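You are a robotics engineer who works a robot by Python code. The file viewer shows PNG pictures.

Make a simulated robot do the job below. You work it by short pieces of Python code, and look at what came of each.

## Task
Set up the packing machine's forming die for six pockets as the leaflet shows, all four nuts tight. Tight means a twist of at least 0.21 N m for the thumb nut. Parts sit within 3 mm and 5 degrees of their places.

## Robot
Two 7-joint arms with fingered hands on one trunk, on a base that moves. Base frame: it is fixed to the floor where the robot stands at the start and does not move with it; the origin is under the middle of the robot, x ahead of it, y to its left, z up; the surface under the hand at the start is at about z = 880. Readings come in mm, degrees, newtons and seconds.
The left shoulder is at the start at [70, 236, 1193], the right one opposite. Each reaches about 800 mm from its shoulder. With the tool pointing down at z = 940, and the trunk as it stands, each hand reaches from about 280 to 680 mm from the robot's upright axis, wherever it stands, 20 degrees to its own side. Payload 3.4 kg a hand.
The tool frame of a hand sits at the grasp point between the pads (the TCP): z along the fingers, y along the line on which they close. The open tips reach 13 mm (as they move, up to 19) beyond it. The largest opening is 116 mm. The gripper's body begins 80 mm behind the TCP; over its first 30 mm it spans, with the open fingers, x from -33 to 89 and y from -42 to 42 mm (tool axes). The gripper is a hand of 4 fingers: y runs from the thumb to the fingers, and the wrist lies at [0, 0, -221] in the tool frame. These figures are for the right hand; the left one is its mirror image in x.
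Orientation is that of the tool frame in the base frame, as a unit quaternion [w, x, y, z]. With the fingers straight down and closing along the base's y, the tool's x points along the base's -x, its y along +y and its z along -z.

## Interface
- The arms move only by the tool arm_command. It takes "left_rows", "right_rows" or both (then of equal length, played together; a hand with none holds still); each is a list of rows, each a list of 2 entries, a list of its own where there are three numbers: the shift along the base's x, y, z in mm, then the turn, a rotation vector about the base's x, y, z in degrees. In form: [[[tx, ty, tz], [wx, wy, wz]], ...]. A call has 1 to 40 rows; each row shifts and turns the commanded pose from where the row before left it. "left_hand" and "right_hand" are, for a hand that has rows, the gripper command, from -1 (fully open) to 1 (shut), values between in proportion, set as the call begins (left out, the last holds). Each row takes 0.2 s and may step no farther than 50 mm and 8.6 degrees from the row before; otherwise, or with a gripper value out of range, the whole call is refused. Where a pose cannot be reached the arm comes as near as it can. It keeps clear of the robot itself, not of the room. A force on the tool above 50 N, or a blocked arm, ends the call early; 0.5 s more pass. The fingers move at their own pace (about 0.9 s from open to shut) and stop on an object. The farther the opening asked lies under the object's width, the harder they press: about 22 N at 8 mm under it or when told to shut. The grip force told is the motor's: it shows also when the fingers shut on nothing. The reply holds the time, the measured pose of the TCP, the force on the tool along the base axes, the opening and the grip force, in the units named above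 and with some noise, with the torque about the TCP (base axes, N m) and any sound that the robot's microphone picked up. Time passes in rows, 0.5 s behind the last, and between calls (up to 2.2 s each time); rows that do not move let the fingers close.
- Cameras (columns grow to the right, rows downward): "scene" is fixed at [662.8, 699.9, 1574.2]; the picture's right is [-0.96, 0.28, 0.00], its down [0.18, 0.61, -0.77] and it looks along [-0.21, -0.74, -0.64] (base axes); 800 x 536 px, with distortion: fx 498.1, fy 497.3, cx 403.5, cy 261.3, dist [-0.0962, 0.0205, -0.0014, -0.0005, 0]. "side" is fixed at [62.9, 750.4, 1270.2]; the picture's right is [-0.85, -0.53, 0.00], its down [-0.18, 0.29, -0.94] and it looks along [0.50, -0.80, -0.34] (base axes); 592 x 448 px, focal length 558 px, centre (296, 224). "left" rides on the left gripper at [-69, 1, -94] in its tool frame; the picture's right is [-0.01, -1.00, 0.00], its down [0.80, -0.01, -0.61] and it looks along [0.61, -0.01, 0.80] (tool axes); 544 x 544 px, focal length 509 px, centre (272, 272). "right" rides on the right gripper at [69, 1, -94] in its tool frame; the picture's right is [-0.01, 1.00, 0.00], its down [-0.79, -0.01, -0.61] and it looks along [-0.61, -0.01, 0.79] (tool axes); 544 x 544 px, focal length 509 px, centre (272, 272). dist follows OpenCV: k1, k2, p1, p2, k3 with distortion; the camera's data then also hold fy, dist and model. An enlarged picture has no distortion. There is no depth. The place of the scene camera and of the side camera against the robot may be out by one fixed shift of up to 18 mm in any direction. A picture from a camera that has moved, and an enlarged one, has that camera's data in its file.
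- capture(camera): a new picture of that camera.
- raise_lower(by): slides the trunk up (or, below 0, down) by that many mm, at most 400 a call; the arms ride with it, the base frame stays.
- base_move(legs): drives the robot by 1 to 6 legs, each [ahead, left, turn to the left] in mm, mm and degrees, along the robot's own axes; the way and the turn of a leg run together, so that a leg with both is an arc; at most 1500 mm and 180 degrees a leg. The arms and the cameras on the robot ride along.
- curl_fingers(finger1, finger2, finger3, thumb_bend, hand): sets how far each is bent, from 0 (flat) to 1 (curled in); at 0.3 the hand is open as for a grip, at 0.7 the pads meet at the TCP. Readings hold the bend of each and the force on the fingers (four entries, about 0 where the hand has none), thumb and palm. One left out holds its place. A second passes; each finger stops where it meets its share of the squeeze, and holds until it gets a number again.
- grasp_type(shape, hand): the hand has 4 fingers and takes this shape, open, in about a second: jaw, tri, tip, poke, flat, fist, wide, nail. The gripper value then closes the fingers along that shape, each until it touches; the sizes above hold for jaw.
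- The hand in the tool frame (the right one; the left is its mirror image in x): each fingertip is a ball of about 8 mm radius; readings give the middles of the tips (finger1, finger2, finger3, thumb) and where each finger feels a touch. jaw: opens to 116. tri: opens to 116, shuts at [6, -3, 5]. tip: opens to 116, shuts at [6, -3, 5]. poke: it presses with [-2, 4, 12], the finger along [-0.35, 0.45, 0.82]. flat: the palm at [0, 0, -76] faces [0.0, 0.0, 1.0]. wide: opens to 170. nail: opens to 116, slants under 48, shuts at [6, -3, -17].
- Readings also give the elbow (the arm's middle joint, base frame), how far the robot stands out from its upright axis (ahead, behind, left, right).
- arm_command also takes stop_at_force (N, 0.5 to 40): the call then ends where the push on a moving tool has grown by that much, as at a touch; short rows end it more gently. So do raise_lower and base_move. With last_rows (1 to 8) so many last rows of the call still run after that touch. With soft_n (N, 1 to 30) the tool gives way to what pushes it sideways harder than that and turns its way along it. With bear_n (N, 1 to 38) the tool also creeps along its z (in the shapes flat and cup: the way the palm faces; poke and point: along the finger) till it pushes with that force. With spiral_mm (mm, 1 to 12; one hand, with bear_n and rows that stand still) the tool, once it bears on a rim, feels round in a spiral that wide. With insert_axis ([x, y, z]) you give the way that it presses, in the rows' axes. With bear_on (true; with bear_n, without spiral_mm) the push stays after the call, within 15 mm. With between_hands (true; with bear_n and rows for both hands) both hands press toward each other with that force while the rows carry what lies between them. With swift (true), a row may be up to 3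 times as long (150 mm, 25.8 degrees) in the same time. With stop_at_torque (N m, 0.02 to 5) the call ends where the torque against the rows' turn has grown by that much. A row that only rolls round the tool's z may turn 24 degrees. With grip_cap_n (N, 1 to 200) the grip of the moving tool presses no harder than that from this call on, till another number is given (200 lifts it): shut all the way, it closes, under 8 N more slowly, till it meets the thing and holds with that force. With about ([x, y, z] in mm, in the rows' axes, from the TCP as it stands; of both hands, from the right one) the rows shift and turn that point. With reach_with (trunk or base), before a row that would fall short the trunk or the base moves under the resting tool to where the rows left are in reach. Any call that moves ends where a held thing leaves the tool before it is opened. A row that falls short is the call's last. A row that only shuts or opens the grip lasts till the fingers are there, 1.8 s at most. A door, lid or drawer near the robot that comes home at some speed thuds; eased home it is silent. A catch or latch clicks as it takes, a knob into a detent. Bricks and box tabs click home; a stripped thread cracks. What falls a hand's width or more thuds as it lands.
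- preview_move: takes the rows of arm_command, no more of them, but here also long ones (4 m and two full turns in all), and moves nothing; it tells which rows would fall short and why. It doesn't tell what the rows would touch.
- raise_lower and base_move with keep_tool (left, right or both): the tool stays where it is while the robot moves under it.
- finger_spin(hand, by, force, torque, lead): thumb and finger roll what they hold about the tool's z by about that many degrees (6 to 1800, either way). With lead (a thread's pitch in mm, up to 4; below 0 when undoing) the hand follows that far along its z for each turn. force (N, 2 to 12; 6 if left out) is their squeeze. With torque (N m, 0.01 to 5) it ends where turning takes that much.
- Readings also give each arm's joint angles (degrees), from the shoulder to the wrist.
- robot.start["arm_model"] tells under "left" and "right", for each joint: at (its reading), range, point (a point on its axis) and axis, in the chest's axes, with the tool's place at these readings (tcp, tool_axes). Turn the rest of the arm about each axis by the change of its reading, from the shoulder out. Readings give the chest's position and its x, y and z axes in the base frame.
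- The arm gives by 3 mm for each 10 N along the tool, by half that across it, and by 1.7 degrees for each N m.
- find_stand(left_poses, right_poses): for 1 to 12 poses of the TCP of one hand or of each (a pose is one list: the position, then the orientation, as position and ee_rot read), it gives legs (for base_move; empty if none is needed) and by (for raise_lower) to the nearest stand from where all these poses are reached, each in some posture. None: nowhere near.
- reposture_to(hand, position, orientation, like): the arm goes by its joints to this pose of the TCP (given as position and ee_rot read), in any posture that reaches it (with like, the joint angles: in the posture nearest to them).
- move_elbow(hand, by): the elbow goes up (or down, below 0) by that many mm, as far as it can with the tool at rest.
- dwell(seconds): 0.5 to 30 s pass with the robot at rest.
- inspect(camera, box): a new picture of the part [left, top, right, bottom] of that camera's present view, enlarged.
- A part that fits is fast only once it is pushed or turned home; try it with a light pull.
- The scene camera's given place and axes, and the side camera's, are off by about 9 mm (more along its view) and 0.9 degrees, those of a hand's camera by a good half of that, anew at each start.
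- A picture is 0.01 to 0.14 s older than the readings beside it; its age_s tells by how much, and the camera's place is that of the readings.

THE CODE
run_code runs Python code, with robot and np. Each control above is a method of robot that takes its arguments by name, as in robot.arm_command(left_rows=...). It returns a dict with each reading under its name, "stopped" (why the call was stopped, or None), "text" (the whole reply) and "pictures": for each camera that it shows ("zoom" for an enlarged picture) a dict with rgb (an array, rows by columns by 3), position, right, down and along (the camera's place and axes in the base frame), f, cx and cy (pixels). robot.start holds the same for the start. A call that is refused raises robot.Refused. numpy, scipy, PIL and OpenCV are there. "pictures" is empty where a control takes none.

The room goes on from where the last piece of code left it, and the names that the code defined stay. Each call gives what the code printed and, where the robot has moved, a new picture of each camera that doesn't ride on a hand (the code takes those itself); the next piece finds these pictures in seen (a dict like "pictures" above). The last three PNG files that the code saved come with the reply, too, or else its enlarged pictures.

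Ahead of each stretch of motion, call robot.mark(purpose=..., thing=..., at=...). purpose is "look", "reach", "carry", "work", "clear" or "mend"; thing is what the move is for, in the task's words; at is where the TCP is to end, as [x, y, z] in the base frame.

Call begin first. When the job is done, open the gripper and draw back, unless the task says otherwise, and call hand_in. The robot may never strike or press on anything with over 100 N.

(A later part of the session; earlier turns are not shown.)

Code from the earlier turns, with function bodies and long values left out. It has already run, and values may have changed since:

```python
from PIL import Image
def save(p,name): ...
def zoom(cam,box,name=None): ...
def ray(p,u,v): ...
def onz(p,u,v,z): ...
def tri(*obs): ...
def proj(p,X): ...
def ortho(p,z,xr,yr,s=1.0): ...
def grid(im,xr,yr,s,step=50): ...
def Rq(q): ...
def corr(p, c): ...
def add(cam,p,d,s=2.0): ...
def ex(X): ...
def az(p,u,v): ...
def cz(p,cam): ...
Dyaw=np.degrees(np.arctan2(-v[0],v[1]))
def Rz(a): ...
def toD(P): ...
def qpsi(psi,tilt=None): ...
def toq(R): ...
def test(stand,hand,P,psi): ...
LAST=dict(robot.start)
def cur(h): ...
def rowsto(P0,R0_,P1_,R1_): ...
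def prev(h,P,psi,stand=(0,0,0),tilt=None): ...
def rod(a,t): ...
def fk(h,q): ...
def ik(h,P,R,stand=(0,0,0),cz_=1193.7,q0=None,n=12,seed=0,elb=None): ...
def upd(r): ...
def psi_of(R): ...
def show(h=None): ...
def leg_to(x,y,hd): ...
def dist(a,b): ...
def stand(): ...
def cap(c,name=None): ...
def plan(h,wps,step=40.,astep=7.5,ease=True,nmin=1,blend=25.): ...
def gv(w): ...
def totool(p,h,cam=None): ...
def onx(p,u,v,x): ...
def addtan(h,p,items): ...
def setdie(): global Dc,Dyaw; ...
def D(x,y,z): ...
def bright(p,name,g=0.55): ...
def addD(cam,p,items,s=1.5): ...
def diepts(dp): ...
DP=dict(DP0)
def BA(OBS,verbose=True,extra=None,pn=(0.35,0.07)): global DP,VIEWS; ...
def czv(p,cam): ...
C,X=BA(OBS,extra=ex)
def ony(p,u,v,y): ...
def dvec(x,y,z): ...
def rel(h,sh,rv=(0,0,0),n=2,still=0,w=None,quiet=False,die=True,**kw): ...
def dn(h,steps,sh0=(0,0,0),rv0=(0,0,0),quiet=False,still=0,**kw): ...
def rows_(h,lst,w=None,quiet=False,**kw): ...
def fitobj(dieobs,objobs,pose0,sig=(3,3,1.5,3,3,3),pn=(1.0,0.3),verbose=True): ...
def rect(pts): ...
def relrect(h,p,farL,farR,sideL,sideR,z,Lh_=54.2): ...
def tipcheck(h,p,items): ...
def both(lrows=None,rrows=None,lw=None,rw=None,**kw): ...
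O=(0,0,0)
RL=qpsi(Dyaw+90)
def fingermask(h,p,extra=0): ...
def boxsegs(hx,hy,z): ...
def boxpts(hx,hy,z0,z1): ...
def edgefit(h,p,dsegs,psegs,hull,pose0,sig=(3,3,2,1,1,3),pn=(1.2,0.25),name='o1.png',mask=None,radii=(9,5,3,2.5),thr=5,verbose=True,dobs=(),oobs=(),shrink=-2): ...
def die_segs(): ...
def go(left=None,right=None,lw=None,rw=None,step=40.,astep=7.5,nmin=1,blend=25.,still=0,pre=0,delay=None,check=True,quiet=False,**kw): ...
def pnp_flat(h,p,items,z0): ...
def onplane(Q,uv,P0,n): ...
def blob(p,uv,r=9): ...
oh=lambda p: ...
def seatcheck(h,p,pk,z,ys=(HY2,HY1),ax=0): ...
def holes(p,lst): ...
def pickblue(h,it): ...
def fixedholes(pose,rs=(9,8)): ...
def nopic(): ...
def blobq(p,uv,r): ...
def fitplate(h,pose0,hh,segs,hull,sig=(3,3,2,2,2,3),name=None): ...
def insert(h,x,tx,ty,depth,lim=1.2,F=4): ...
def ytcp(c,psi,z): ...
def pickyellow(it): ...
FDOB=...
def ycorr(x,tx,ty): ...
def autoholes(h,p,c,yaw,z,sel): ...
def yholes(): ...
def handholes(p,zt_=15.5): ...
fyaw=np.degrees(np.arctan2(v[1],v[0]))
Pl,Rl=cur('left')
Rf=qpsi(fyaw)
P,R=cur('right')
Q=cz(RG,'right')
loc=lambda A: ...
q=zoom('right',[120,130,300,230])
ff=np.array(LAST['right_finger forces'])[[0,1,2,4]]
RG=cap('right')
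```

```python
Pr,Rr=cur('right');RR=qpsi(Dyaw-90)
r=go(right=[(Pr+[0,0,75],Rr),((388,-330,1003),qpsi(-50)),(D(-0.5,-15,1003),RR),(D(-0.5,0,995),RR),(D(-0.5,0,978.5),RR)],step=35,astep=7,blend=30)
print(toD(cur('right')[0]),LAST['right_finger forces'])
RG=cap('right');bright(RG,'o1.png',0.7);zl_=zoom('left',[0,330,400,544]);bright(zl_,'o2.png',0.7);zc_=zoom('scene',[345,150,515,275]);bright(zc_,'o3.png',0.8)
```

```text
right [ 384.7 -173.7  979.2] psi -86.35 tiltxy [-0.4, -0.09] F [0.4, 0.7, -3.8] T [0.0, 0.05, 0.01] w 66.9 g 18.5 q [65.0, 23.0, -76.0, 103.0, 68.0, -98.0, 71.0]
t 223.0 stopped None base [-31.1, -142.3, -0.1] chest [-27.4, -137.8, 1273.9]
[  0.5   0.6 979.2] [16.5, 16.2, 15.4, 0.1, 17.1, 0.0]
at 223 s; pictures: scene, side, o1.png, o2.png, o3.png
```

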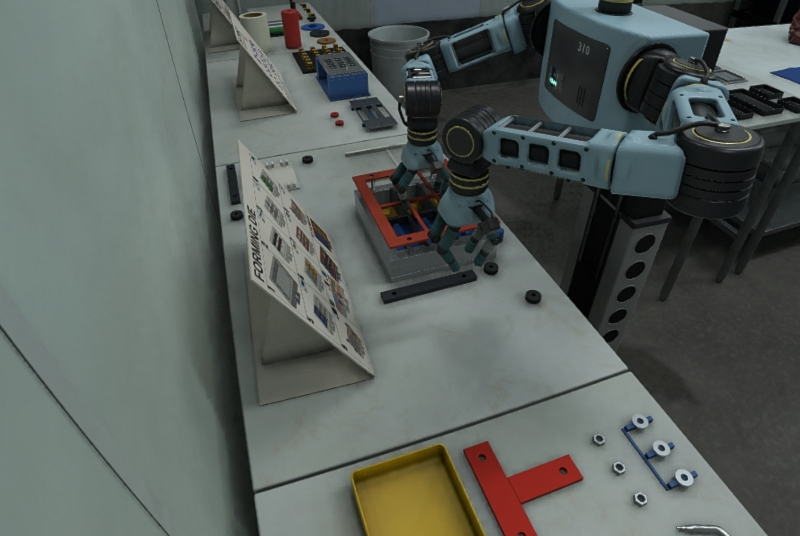

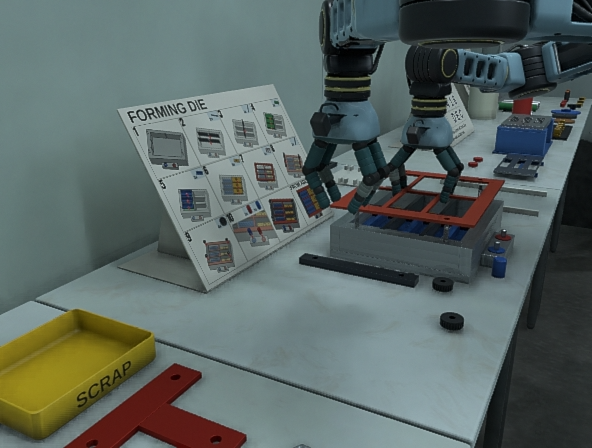

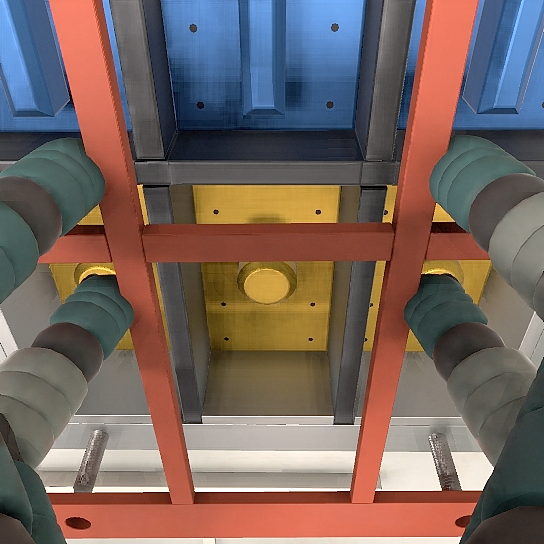

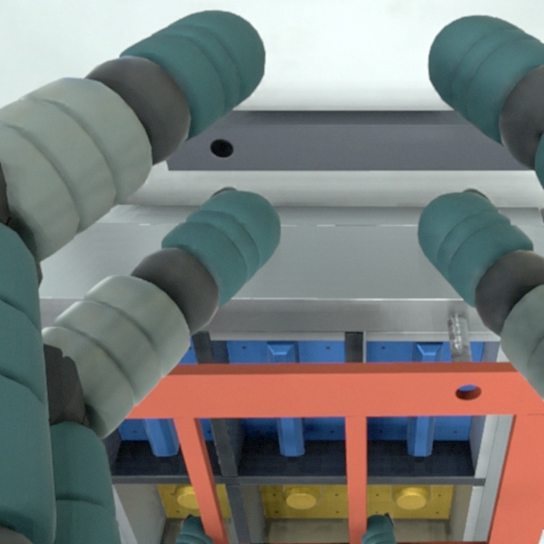

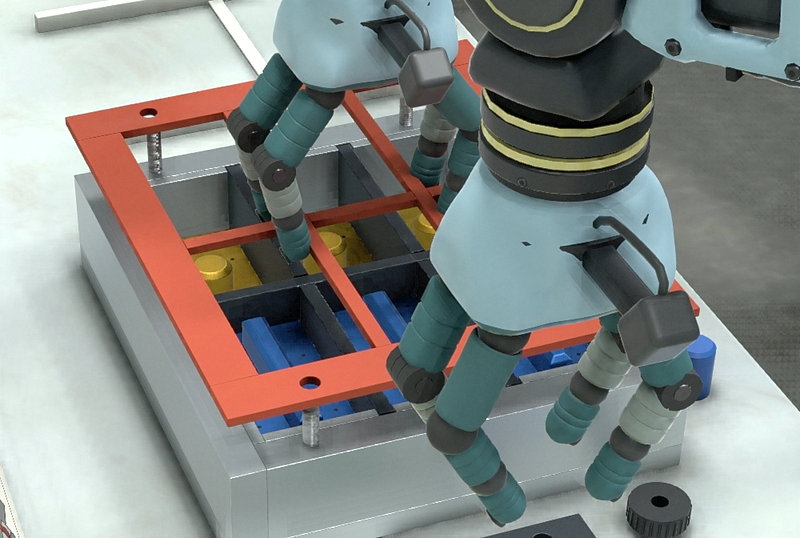

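```python
import inspect as _i
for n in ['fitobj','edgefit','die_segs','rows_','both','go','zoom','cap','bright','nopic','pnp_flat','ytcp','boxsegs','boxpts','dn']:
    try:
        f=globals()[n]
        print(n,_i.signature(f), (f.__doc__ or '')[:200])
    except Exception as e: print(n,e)
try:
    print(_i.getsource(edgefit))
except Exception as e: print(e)
print(FDOB[:3] if isinstance(FDOB,list) else FDOB)
show('right');show('left')
RG=cap('right','RG')
```

```text
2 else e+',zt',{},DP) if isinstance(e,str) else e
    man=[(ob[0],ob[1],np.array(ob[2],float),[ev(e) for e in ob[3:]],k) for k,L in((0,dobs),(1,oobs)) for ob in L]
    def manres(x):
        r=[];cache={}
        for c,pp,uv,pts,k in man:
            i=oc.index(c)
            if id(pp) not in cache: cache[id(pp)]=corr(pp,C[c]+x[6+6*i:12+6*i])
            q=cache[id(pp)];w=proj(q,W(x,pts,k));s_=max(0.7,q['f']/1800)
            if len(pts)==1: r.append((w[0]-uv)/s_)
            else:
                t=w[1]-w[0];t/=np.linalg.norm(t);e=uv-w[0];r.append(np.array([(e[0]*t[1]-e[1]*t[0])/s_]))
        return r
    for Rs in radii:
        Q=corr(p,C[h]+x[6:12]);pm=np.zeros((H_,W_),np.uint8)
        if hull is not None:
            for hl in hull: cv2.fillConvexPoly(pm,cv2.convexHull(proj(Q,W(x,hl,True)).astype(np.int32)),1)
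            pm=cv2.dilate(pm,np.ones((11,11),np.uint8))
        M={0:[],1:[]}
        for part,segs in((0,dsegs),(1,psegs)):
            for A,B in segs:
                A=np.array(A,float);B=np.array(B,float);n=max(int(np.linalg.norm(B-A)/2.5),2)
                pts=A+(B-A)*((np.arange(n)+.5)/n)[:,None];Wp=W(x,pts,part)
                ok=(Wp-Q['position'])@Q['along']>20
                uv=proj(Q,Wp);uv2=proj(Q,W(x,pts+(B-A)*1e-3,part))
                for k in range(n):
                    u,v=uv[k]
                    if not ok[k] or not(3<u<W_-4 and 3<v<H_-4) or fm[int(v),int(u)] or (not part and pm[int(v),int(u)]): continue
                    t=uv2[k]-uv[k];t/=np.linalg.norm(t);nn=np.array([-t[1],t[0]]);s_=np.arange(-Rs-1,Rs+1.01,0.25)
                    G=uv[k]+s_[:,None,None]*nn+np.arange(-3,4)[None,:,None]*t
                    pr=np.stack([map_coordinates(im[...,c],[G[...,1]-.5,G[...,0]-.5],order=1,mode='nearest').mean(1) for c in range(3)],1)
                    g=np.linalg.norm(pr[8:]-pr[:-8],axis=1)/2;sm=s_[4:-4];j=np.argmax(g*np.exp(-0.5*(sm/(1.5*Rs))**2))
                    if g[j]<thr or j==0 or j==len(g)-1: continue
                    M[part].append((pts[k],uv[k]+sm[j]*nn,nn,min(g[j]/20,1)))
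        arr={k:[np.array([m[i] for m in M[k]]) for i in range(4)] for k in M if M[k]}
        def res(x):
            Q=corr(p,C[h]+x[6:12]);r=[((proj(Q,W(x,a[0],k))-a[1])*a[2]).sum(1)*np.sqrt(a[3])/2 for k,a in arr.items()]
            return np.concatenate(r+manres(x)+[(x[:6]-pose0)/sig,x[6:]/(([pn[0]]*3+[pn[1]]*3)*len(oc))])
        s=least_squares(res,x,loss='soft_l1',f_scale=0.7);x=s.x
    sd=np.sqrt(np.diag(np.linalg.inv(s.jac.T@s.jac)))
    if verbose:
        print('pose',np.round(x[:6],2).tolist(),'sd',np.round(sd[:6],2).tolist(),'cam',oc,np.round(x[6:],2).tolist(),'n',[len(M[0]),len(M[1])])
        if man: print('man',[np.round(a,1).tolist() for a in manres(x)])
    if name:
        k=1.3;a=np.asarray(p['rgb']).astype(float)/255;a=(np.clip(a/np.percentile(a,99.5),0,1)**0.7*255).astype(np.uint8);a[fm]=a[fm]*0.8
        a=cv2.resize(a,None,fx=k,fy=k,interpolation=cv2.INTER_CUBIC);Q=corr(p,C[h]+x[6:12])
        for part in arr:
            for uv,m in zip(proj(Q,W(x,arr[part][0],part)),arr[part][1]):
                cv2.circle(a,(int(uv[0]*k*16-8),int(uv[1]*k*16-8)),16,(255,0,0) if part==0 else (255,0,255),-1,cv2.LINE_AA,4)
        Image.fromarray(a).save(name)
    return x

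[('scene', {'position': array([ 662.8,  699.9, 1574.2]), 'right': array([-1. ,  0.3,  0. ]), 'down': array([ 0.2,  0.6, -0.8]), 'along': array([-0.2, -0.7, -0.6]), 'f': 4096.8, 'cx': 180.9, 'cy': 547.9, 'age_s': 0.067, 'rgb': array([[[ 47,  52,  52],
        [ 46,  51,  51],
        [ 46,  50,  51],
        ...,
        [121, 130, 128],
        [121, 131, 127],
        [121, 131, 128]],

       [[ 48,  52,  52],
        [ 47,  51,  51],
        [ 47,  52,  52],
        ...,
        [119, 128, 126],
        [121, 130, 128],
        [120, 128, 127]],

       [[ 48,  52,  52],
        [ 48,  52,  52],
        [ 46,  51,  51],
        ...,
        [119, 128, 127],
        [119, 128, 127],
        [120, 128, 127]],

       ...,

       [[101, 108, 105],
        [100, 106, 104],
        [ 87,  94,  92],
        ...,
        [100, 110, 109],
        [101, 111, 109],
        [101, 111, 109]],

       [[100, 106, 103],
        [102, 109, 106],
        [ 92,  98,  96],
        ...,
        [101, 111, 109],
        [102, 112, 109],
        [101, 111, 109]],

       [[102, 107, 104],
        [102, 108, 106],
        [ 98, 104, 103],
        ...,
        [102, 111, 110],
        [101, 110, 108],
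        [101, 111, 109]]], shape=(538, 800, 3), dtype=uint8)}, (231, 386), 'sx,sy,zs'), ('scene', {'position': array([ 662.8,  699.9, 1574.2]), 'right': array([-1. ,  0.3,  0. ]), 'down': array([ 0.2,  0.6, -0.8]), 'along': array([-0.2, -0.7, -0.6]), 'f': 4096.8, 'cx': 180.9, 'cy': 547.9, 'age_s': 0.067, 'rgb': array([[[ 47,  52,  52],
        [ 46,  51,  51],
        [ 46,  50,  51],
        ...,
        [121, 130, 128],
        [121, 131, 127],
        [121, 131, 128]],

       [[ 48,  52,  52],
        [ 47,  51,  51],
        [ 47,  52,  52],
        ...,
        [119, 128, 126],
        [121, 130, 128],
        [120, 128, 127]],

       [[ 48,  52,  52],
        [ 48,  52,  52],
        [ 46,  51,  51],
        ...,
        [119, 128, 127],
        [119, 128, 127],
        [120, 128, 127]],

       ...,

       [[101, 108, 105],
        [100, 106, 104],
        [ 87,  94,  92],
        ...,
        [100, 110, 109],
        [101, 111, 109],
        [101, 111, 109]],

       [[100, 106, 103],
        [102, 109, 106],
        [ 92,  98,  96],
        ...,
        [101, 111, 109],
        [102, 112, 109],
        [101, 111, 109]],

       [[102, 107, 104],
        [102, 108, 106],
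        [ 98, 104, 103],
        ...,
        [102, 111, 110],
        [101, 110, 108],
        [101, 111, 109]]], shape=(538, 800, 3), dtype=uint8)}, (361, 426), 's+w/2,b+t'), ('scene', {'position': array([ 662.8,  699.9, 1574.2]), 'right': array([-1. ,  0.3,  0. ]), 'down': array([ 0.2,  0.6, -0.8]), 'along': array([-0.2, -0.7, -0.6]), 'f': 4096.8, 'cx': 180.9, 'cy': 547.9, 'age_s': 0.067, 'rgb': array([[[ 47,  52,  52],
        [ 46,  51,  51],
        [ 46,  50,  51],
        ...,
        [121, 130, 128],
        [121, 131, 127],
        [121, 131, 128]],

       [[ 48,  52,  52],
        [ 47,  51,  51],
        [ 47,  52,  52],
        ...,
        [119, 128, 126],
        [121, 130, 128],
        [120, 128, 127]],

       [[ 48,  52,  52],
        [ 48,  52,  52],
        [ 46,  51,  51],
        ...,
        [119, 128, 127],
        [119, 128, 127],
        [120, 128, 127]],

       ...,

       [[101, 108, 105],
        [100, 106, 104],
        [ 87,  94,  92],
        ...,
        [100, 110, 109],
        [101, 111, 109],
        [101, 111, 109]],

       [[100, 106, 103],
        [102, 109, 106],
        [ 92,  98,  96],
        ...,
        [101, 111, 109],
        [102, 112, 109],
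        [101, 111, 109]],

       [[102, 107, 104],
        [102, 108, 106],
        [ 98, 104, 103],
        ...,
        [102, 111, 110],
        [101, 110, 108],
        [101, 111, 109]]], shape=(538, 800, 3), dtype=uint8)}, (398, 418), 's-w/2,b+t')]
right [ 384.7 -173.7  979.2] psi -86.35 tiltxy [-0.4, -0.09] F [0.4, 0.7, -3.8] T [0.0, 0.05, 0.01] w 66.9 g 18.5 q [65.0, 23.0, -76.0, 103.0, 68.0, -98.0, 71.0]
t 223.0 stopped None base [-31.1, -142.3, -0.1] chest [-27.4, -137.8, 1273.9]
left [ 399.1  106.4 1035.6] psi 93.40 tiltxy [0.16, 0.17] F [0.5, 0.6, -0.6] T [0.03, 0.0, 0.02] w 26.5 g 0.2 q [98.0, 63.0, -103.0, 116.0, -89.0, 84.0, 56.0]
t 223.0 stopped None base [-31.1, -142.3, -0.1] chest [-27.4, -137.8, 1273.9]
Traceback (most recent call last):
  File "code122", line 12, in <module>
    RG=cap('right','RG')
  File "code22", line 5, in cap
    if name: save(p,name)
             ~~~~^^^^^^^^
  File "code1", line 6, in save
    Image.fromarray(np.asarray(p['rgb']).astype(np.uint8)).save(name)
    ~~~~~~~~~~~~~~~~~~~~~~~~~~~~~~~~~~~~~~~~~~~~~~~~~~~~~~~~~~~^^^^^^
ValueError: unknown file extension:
at 223 s; pictures: none, as the robot has not moved
```

```python
print([(o[0],o[2:]) for o in FDOB])
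print({k:np.round(v,2).tolist() for k,v in C.items()})
RG=cap('right','RG.png')
bright(RG,'RG.png',0.7)
zc_=zoom('scene',[400,150,620,330],'zc.png') if False else zc_
bright(zc_,'zc.png',0.7)
bright(zl_,'zl.png',0.7)
```

```text
[('scene', ((231, 386), 'sx,sy,zs')), ('scene', ((361, 426), 's+w/2,b+t')), ('scene', ((398, 418), 's-w/2,b+t')), ('scene', ((389, 405), 's-w/2,b')), ('scene', ((608, 371), '-s+w/2,b+t')), ('scene', ((642, 363), '-s-w/2,b+t')), ('scene', ((633, 350), '-s-w/2,b')), ('scene', ((141, 477), 'a,b+t')), ('scene', ((678, 77), '-a-t,w/2')), ('scene', ((659, 81), '-a,w/2')), ('scene', ((665, 61), '-a-t,-w/2')), ('side', ((569, 300), '-sx,sy,zs')), ('side', ((72, 326), 's+w/2,b+t')), ('side', ((107, 331), 's-w/2,b+t')), ('side', ((357, 374), '-s+w/2,b+t')), ('side', ((396, 380), '-s-w/2,b+t')), ('side', ((377, 62), 's+w/2,-b-t')), ('side', ((410, 64), 's-w/2,-b-t')), ('scene', ((215, 225), 'ox,-oy')), ('scene', ((685, 89), '-sx,-sy,zs')), ('scene', ((583, 181), '-s+w/2,-b-t')), ('scene', ((357, 401), 'a+t,-w/2')), ('scene', ((364, 413), 'a+t,w/2')), ('scene', ((742, 159), '-a,-b'))]
{'scene': [-5.04, 7.48, -0.92, -0.23, -0.51, 0.31], 'side': [-9.32, 11.24, -6.24, 0.26, 0.06, 0.5], 'left': [3.96, -2.31, -4.47, -0.2, 0.06, -0.1], 'right': [1.99, -0.68, 0.57, -0.33, -0.13, -0.03]}
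at 223 s; pictures: RG.png, zc.png, zl.png
```

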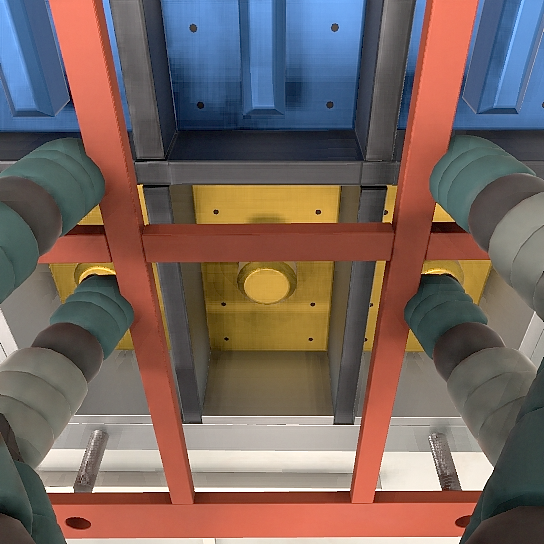

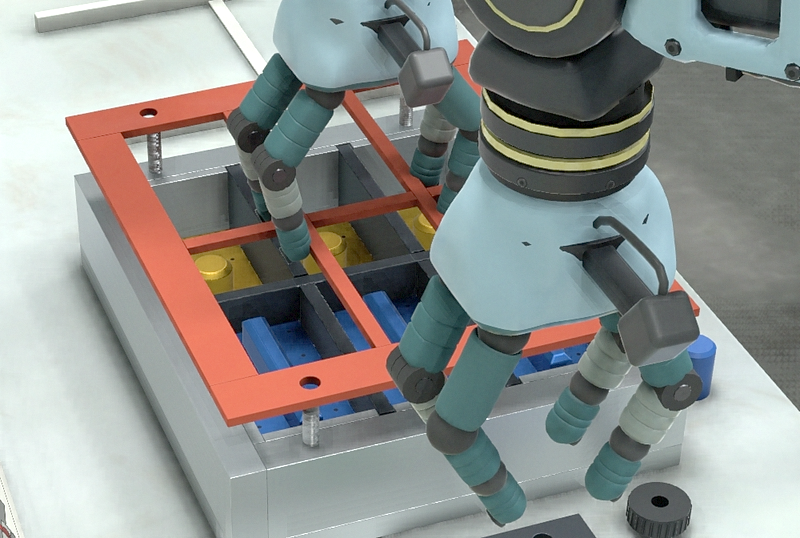

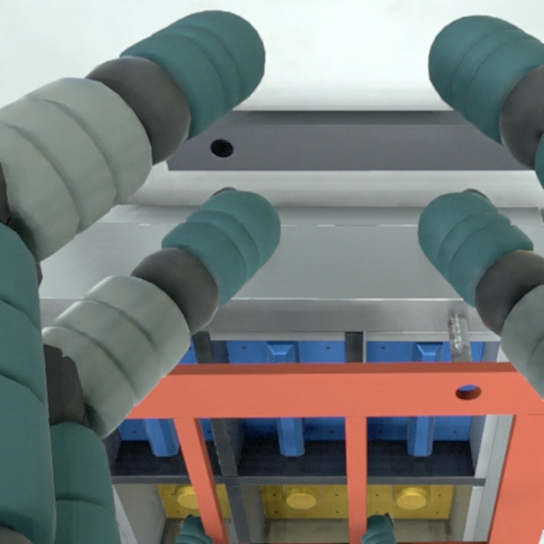

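```python
zr1=zoom('right',[30,410,164,544]);bright(zr1,'a.png',0.7)
zr2=zoom('right',[370,410,504,544]);bright(zr2,'b.png',0.7)
zl1=zoom('left',[370,400,514,544]);bright(zl1,'c.png',0.7)
print(zl_['f'],zl_['cx'],zl_['cy'])
```

```text
692.6 369.9 174.1
at 223 s; pictures: a.png, b.png, c.png
```

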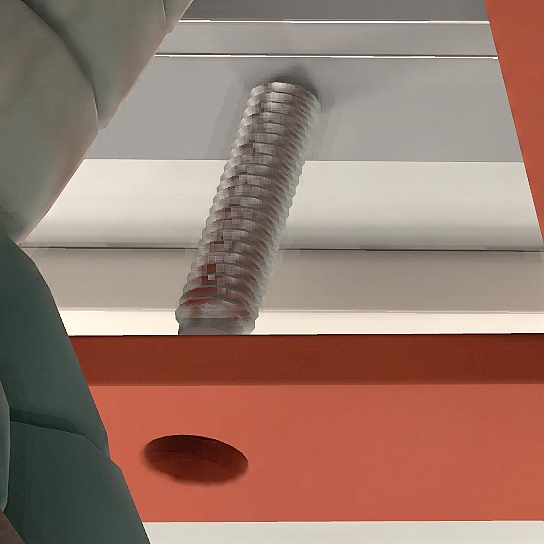

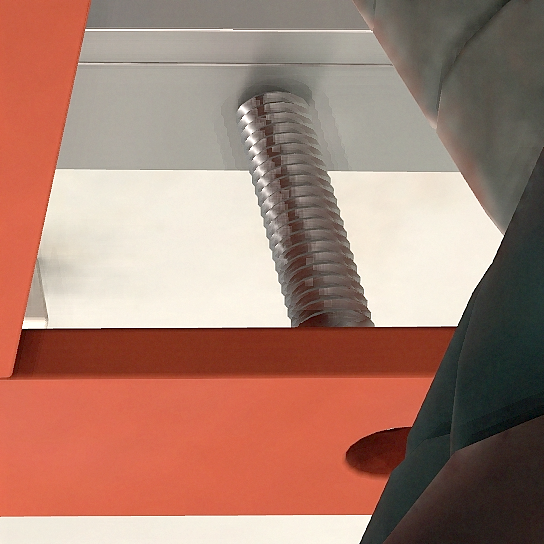

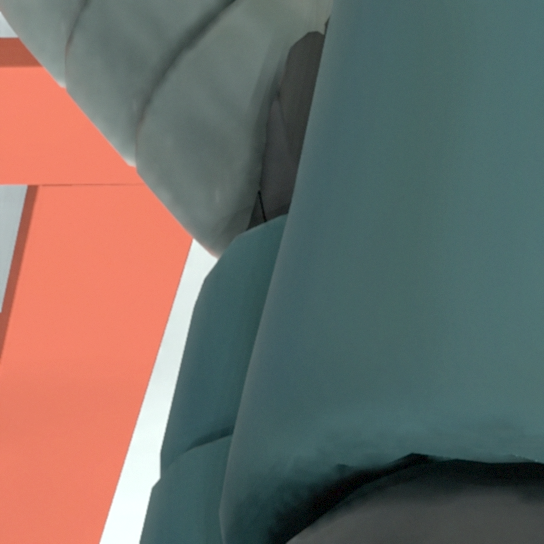

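```python
zl1=zoom('left',[290,360,410,480]);bright(zl1,'c.png',0.7)
LG=cap('left');
print(zc_['f'],zc_['cx'],zc_['cy'])
sc=cap('scene');
for nm,p in(('BL',D(74.87,128.03,972)),('BR',D(74.87,-128,972)),('FR',D(-74.87,-128,972)),('FL',D(-74.87,128,972))):
    print(nm,proj(cz(sc,'scene'),np.array([p])),proj(cz(cap('side'),'side'),np.array([p])))
zs_=zoom('side',[230,170,450,336]);bright(zs_,'d.png',0.7)
```

```text
2121.7 285.3 478.7
BL [[409.7 239.8]] [[357.3 208.4]]
BR [[372.5 177.4]] [[405.5 174. ]]
FR [[431.8 166.5]] [[480.6 182.8]]
FL [[478.5 224.6]] [[446.9 222. ]]
at 223 s; pictures: c.png, d.png
```

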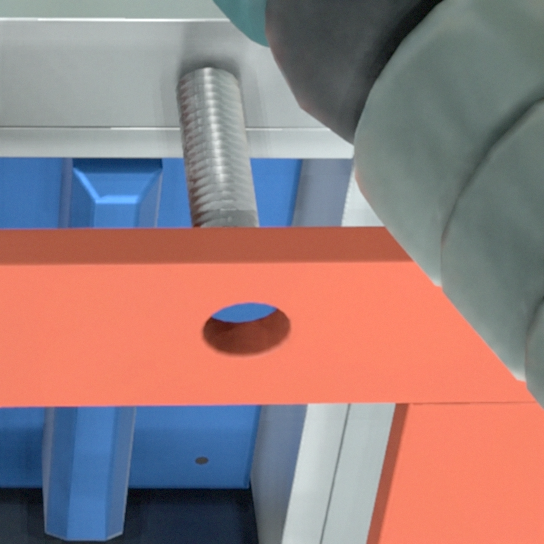

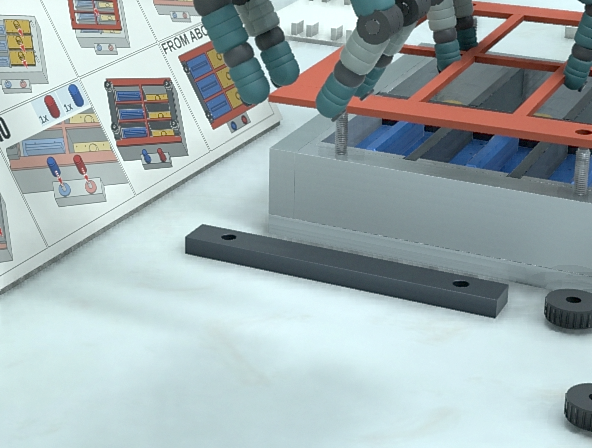

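```python
zs1=zoom('side',[400,195,499,270]);bright(zs1,'a.png',0.7)
zc1=zoom('scene',[345,150,478,239]);bright(zc1,'b.png',0.7)
zc2=zoom('scene',[350,205,483,294]);bright(zc2,'c.png',0.7)
```

```text
at 223 s; pictures: a.png, b.png, c.png
```

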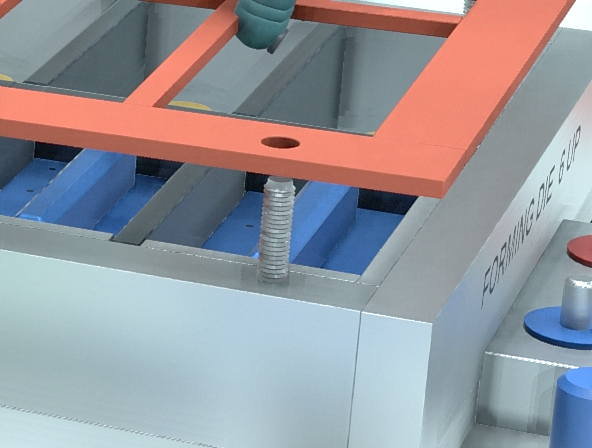

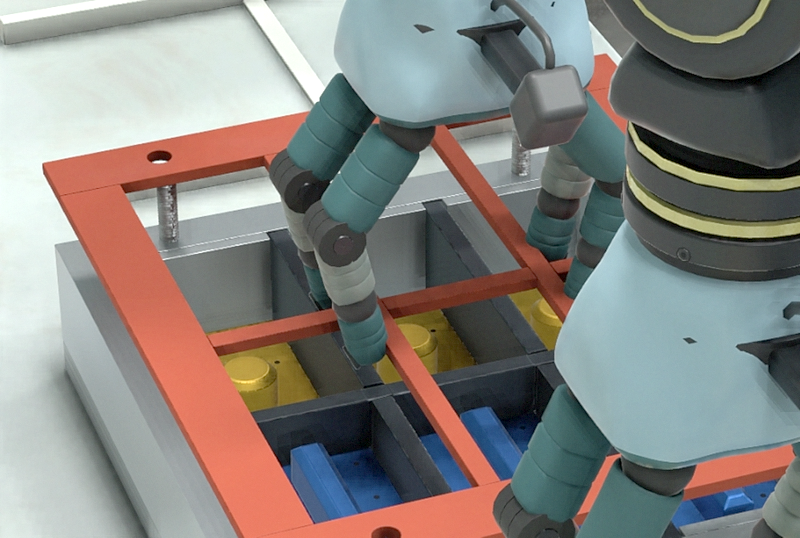

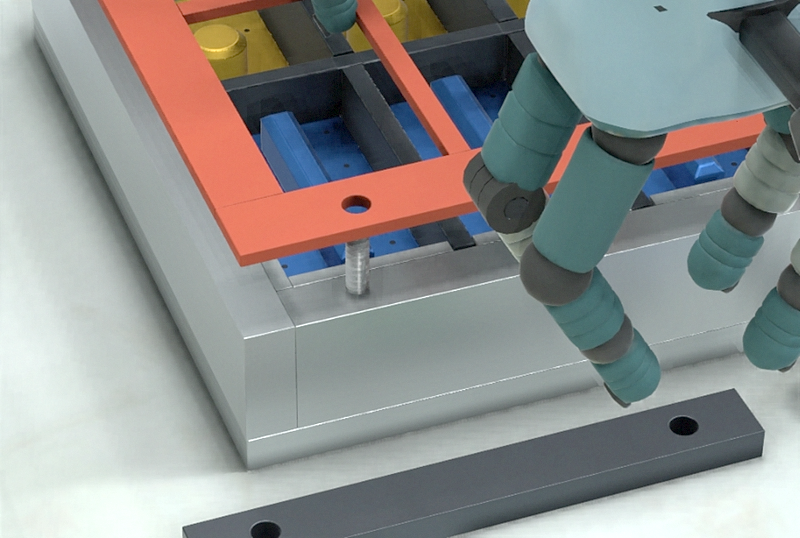

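```python
sx,sy=DP['sx'],DP['sy']
dob=[('right',zr1,(285,100),'-sx,-sy,zt'),('right',zr1,(217,315),'-sx,-sy,zt','-sx,-sy,zs'),
('right',zr2,(273,110),'sx,-sy,zt'),('right',zr2,(332,320),'sx,-sy,zt','sx,-sy,zs'),
('left',zl1,(209,88),'sx,sy,zt'),('left',zl1,(225,220),'sx,sy,zt','sx,sy,zs'),
('side',zs1,(279.5,180),'-sx,sy,zs'),('side',zs1,(273.5,277),'-sx,sy,zt'),
('scene',zc1,(169.5,245),'sx,-sy,zt'),('scene',zc1,(166.5,190),'sx,-sy,zt','sx,-sy,zs'),('scene',zc1,(521,172),'-sx,-sy,zt'),
('scene',zc2,(357.5,290),'sx,sy,zt')]
oob=[('right',zr1,(196,459),(-sx,-sy,0)),('right',zr2,(398,451),(sx,-sy,0)),('left',zl1,(246.5,329),(sx,sy,0)),
('side',zs1,(280.5,143),(-sx,sy,0)),('scene',zc1,(159.5,157),(sx,-sy,0)),('scene',zc2,(355.5,204),(sx,sy,0))]
x=fitobj(dob+FDOB,oob,np.array([0,0,977.5,0,0,0.]))
print(np.round(x,2))
```

```text
pose [1.52, 0.52, 976.46, -0.38, 0.61, 0.39] sd [0.16, 0.38, 0.27, 0.09, 0.11, 0.06]
cams ['left', 'right', 'scene', 'side'] [-0.19, 0.17, -0.14, -0.06, -0.15, -0.02, 0.1, 1.38, 1.57, -0.16, 0.0, -0.28, 0.29, 0.09, 0.57, -0.0, -0.02, -0.06, -0.24, 0.31, 0.01, 0.02, -0.0, 0.11]
res [[0.3, 0.2], [0.0], [-0.1, -0.2], [0.1], [-0.5, -0.2], [-0.2], [0.1, 0.1], [-0.8, 0.6], [0.2, -2.6], [0.3], [-0.5, 0.1], [0.5, -0.4], [0.3, 1.1], [0.3, -0.0], [-0.6, 0.1], [-0.5, -0.1], [-0.3, -0.2], [-0.7, -0.0], [-0.8, -0.1], [0.6, -0.4], [-0.0, 0.1], [-0.1, 0.1], [-0.2, -0.2], [-0.2, -0.2], [-0.4, 0.1], [0.5, 0.5], [-0.3, -0.2], [0.2, 0.0], [0.4, -1.0], [0.3, -0.3], [-0.2, -0.8], [-0.5, 0.7], [-0.2, -0.0], [0.7, -0.2], [0.9, 0.6], [-0.4, -0.2], [0.1, 0.1], [-0.1, 0.1], [0.2, 0.2], [0.0, 0.1], [0.3, 0.6], [1.0, 0.8]]
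[  1.5   0.5 976.5  -0.4   0.6   0.4]
at 223 s; pictures: none, as the robot has not moved
```

```python
robot.mark(purpose='carry',thing='red frame',at=D(-1,0,946).tolist())
r=rows_('right',[(-1.3,-0.5,-1.5,0.3,-0.5,-0.38),(0,0,-1.5)],stop_at_force=6)
zr1=zoom('right',[30,410,164,544]);bright(zr1,'a.png',0.7)
zr2=zoom('right',[370,410,504,544]);bright(zr2,'b.png',0.7)
zl1=zoom('left',[290,360,410,480]);
zs1=zoom('side',[400,195,499,270]);
zc2=zoom('scene',[350,205,483,294]);zc1=zoom('scene',[345,150,478,239])
def tile(pics,name,g=0.7):
    ims=[]
    for p in pics:
        a=np.asarray(p['rgb']).astype(float)/255;a=(np.clip(a/np.percentile(a,99.5),0,1)**g*255).astype(np.uint8);ims.append(a)
    H=max(a.shape[0] for a in ims)
    Image.fromarray(np.concatenate([np.pad(a,((0,H-a.shape[0]),(0,0),(0,0))) for a in ims],1)).save(name)
tile([zr1,zr2],'a.png');tile([zl1,zs1],'b.png');tile([zc2],'c.png')
```

```text
moved(die) [-2.41, -0.05, -2.8] rot [0.06, -0.57, -0.41] TCP(die) [ -1.9   0.6 976.4]
right [ 382.3 -173.9  976.4] psi -86.76 tiltxy [0.16, 0.0] F [0.0, 0.4, -3.0] T [-0.02, -0.01, -0.02] w 66.9 g 18.0 q [64.0, 24.0, -76.0, 104.0, 67.0, -98.0, 72.0]
t 223.8 stopped None base [-31.1, -142.3, -0.1] chest [-27.5, -137.9, 1273.9]
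tips [[18.3, 43.5, 5.0], [-19.6, 42.7, 5.1], [-18.7, -40.9, 5.0], [17.9, -40.9, 3.2]] ff [16.5, 16.2, 15.4, 0.1, 17.3, 0.0]
at 224 s; pictures: scene, side, a.png, b.png, c.png
```

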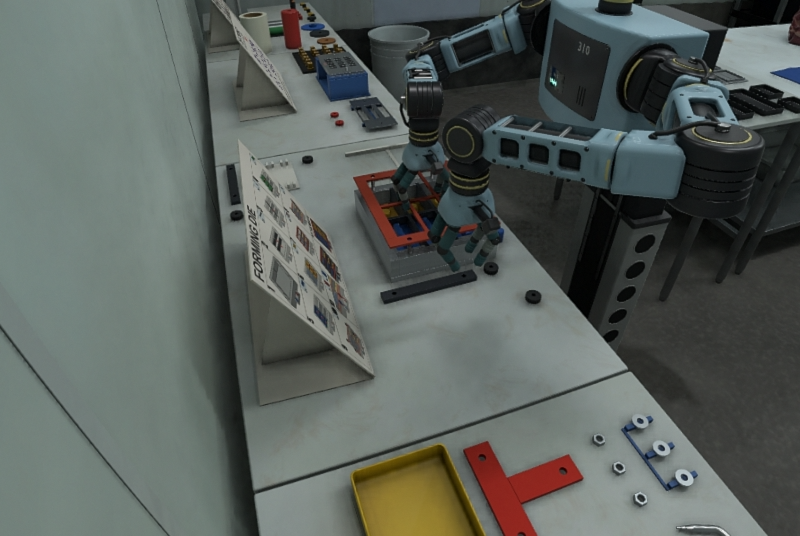

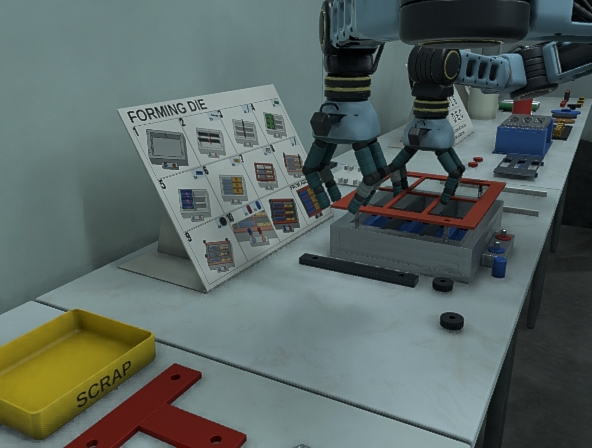

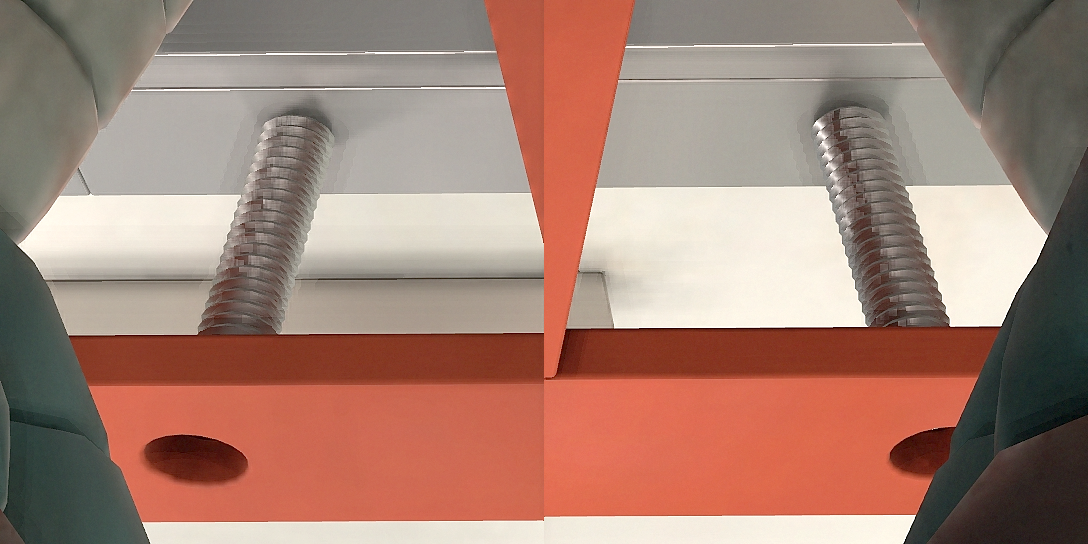

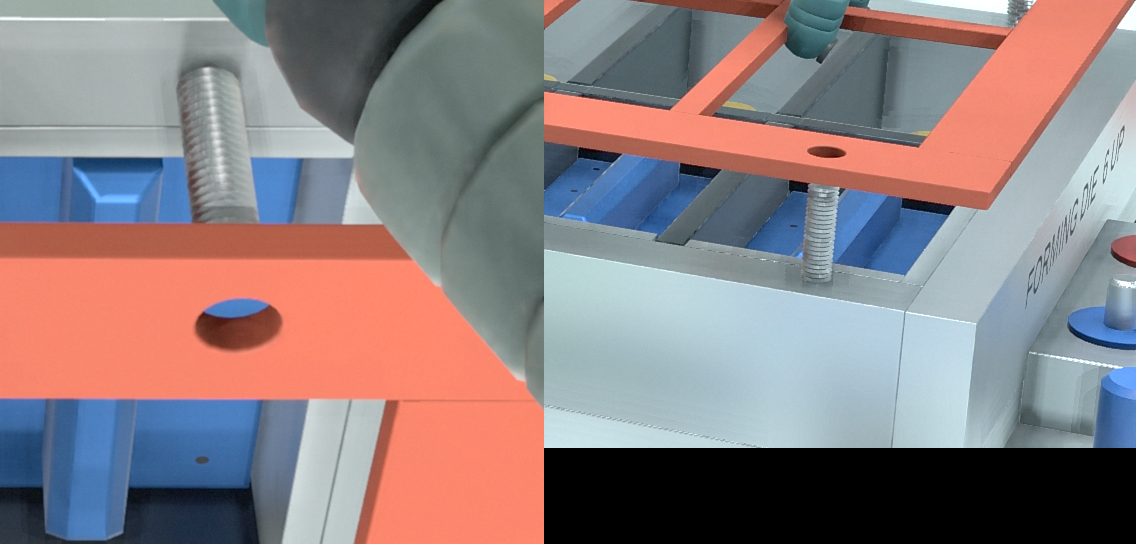

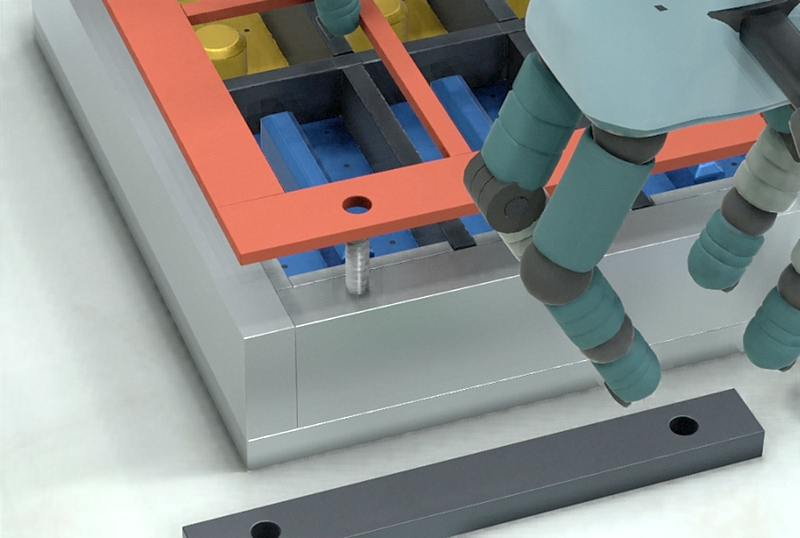

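```python
tile([zc1],'c.png')
dob=[('right',zr1,(298,133),'-sx,-sy,zt'),('right',zr1,(239.5,328),'-sx,-sy,zt','-sx,-sy,zs'),
('right',zr2,(849-544,125),'sx,-sy,zt'),('right',zr2,(907-544,320),'sx,-sy,zt','sx,-sy,zs'),
('left',zl1,(209,88),'sx,sy,zt'),('left',zl1,(225,220),'sx,sy,zt','sx,sy,zs'),
('side',zs1,(279.5,180),'-sx,sy,zs'),('side',zs1,(273.5,277),'-sx,sy,zt'),
('scene',zc2,(357.5,290),'sx,sy,zt')]
oob=[('right',zr1,(196,459),(-sx,-sy,0)),('right',zr2,(398,451),(sx,-sy,0)),('left',zl1,(238.5,324.5),(sx,sy,0)),
('side',zs1,(826.5-544,152.3),(-sx,sy,0)),('scene',zc2,(356.5,205),(sx,sy,0))]
x=fitobj(dob+FDOB,oob,np.array([0,0,974,0,0,0.]))
```

```text
pose [-0.21, -0.14, 973.73, -0.11, 0.1, -0.1] sd [0.16, 0.37, 0.28, 0.09, 0.12, 0.06]
cams ['left', 'right', 'scene', 'side'] [-0.21, 0.18, -0.17, -0.06, -0.16, -0.01, 0.32, 0.71, 1.26, -0.13, -0.02, -0.31, 0.25, 0.05, 0.44, -0.01, -0.01, -0.09, -0.24, 0.33, 0.02, 0.02, -0.0, 0.12]
res [[0.1, -0.0], [-0.1], [-0.6, 0.2], [-0.3], [-0.5, -0.3], [-0.2], [0.2, 0.1], [-0.8, 0.5], [0.5, -0.5], [0.3, 1.1], [0.4, -0.1], [-0.6, 0.0], [-0.4, -0.1], [-0.3, -0.2], [-0.7, -0.0], [-0.8, -0.1], [0.6, -0.5], [0.0, 0.2], [-0.0, 0.2], [-0.2, -0.2], [-0.2, -0.2], [-0.4, 0.1], [0.6, 0.5], [-0.3, -0.2], [0.3, -0.0], [0.4, -1.0], [0.3, -0.3], [-0.1, -0.9], [-0.4, 0.7], [-0.1, -0.0], [0.8, -0.2], [0.9, 0.5], [-0.3, -0.2], [0.0, 0.1], [-0.0, -0.1], [0.1, 0.3], [-0.1, 0.5], [0.8, 0.7]]
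at 224 s; pictures: c.png
```

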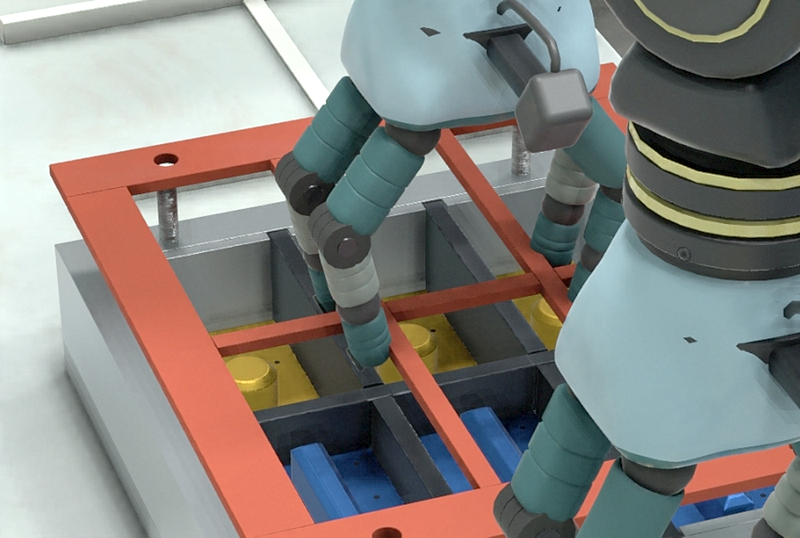

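```python
r=rows_('right',[(0.1,0.05,-2.5),(0.1,0.05,-2.5),(0,0,-3),(0,0,-4),(0,0,-4),(0,0,-4),(0,0,-4),(0,0,-2.5),(0,0,-2),(0,0,-1.5),(0,0,-1.5)],stop_at_force=7)
zs1=zoom('side',[350,160,520,289]);zc2=zoom('scene',[340,150,520,271]);RG=cap('right')
tile([zs1,RG],'a.png');tile([zc2],'b.png')
```

```text
moved(die) [0.67, 1.06, -31.8] rot [0.16, -0.01, 0.0] TCP(die) [ -1.2   1.6 944.6]
right [ 382.9 -172.8  944.6] psi -86.76 tiltxy [0.16, 0.17] F [1.2, -0.8, 1.7] T [0.02, 0.02, 0.0] w 66.8 g 18.1 q [62.0, 24.0, -78.0, 102.0, 64.0, -94.0, 71.0]
t 226.3 stopped None base [-31.1, -142.3, -0.1] chest [-27.7, -137.8, 1274.0]
tips [[18.3, 43.5, 5.0], [-19.6, 42.7, 5.1], [-18.7, -40.9, 5.0], [17.9, -40.9, 3.2]] ff [16.4, 16.1, 15.2, 0.0, 17.3, 0.0]
at 226 s; pictures: scene, side, a.png, b.png
```

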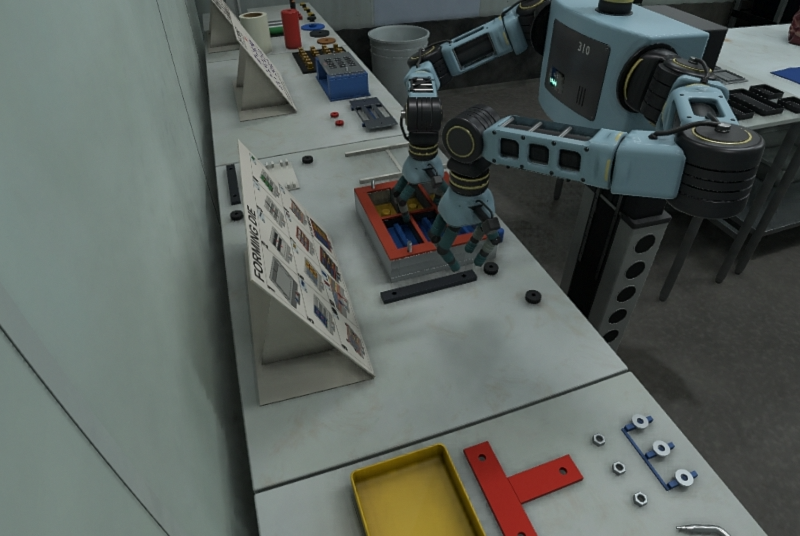

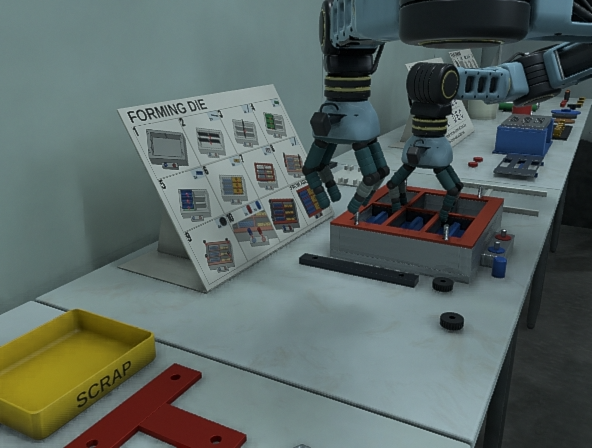

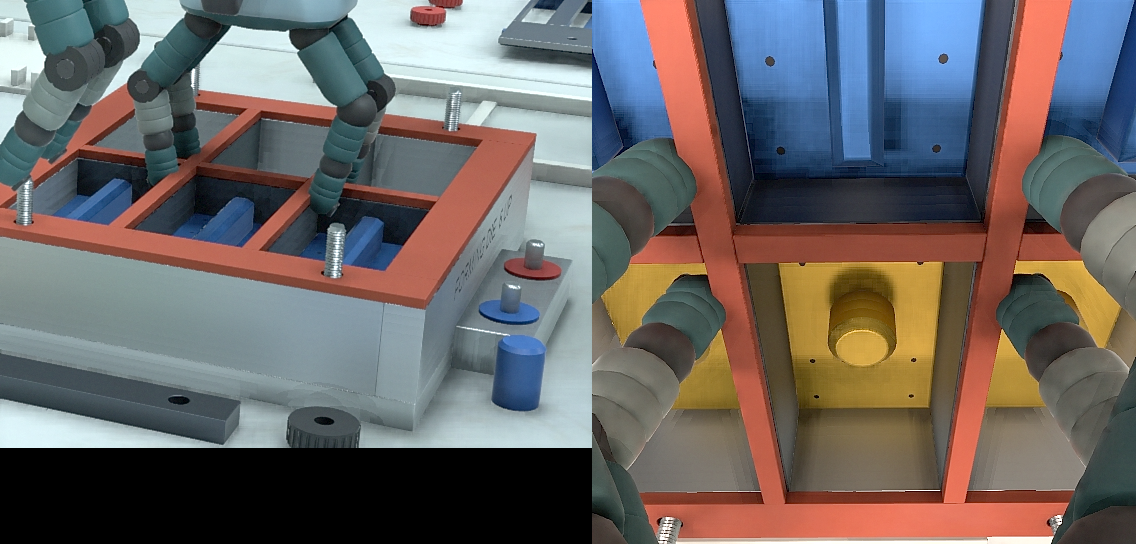

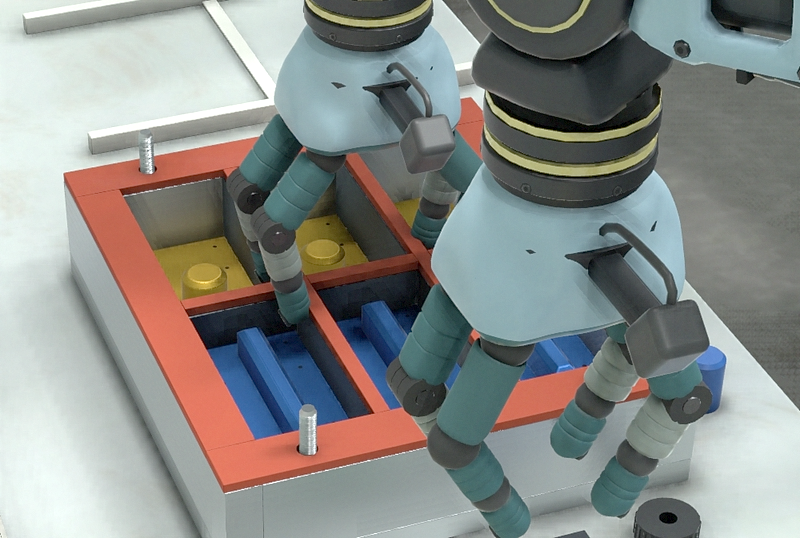

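```python
Pr,Rr=cur('right')
B1=np.array([424.5,9.8]);print(toD(np.array([424.5,9.8,891.8])))
RB1=qpsi(3.95)
robot.mark(purpose='clear',thing='red frame',at=[410,-400,1060])
r=go(left=[(D(51.5,223,1005),RB1)],right=[(Pr+[0,0,55],Rr),(Pr+[5,-40,100],Rr),([410,-400,1060],qpsi(-86.7))],lw=112,rw=84,delay={'right':2,'left':0},step=35)
LG=cap('left');zs1=zoom('side',[270,160,520,349]);zc2=zoom('scene',[330,150,560,304])
tile([zs1,LG],'a.png');tile([zc2],'b.png')
```

```text
[ 51.5 181.3 891.8]
left [ 423.5   49.6 1003.4] psi 4.36 tiltxy [-0.24, 0.22] F [0.2, -0.3, -0.2] T [-0.01, 0.01, -0.01] w 111.6 g 0.0 q [94.0, 50.0, -103.0, 108.0, -91.0, 79.0, -28.0]
t 231.0 stopped None base [-31.1, -142.3, -0.1] chest [-26.7, -140.4, 1277.6]
right [ 409.5 -401.2 1058.7] psi -86.76 tiltxy [0.16, 0.17] F [0.0, -0.1, -0.6] T [0.0, -0.03, 0.01] w 83.5 g 0.2 q [68.0, 62.0, -64.0, 113.0, 83.0, -100.0, 45.0]
t 231.0 stopped None base [-31.1, -142.3, -0.1] chest [-26.7, -140.4, 1277.6]
at 231 s; pictures: scene, side, a.png, b.png
```

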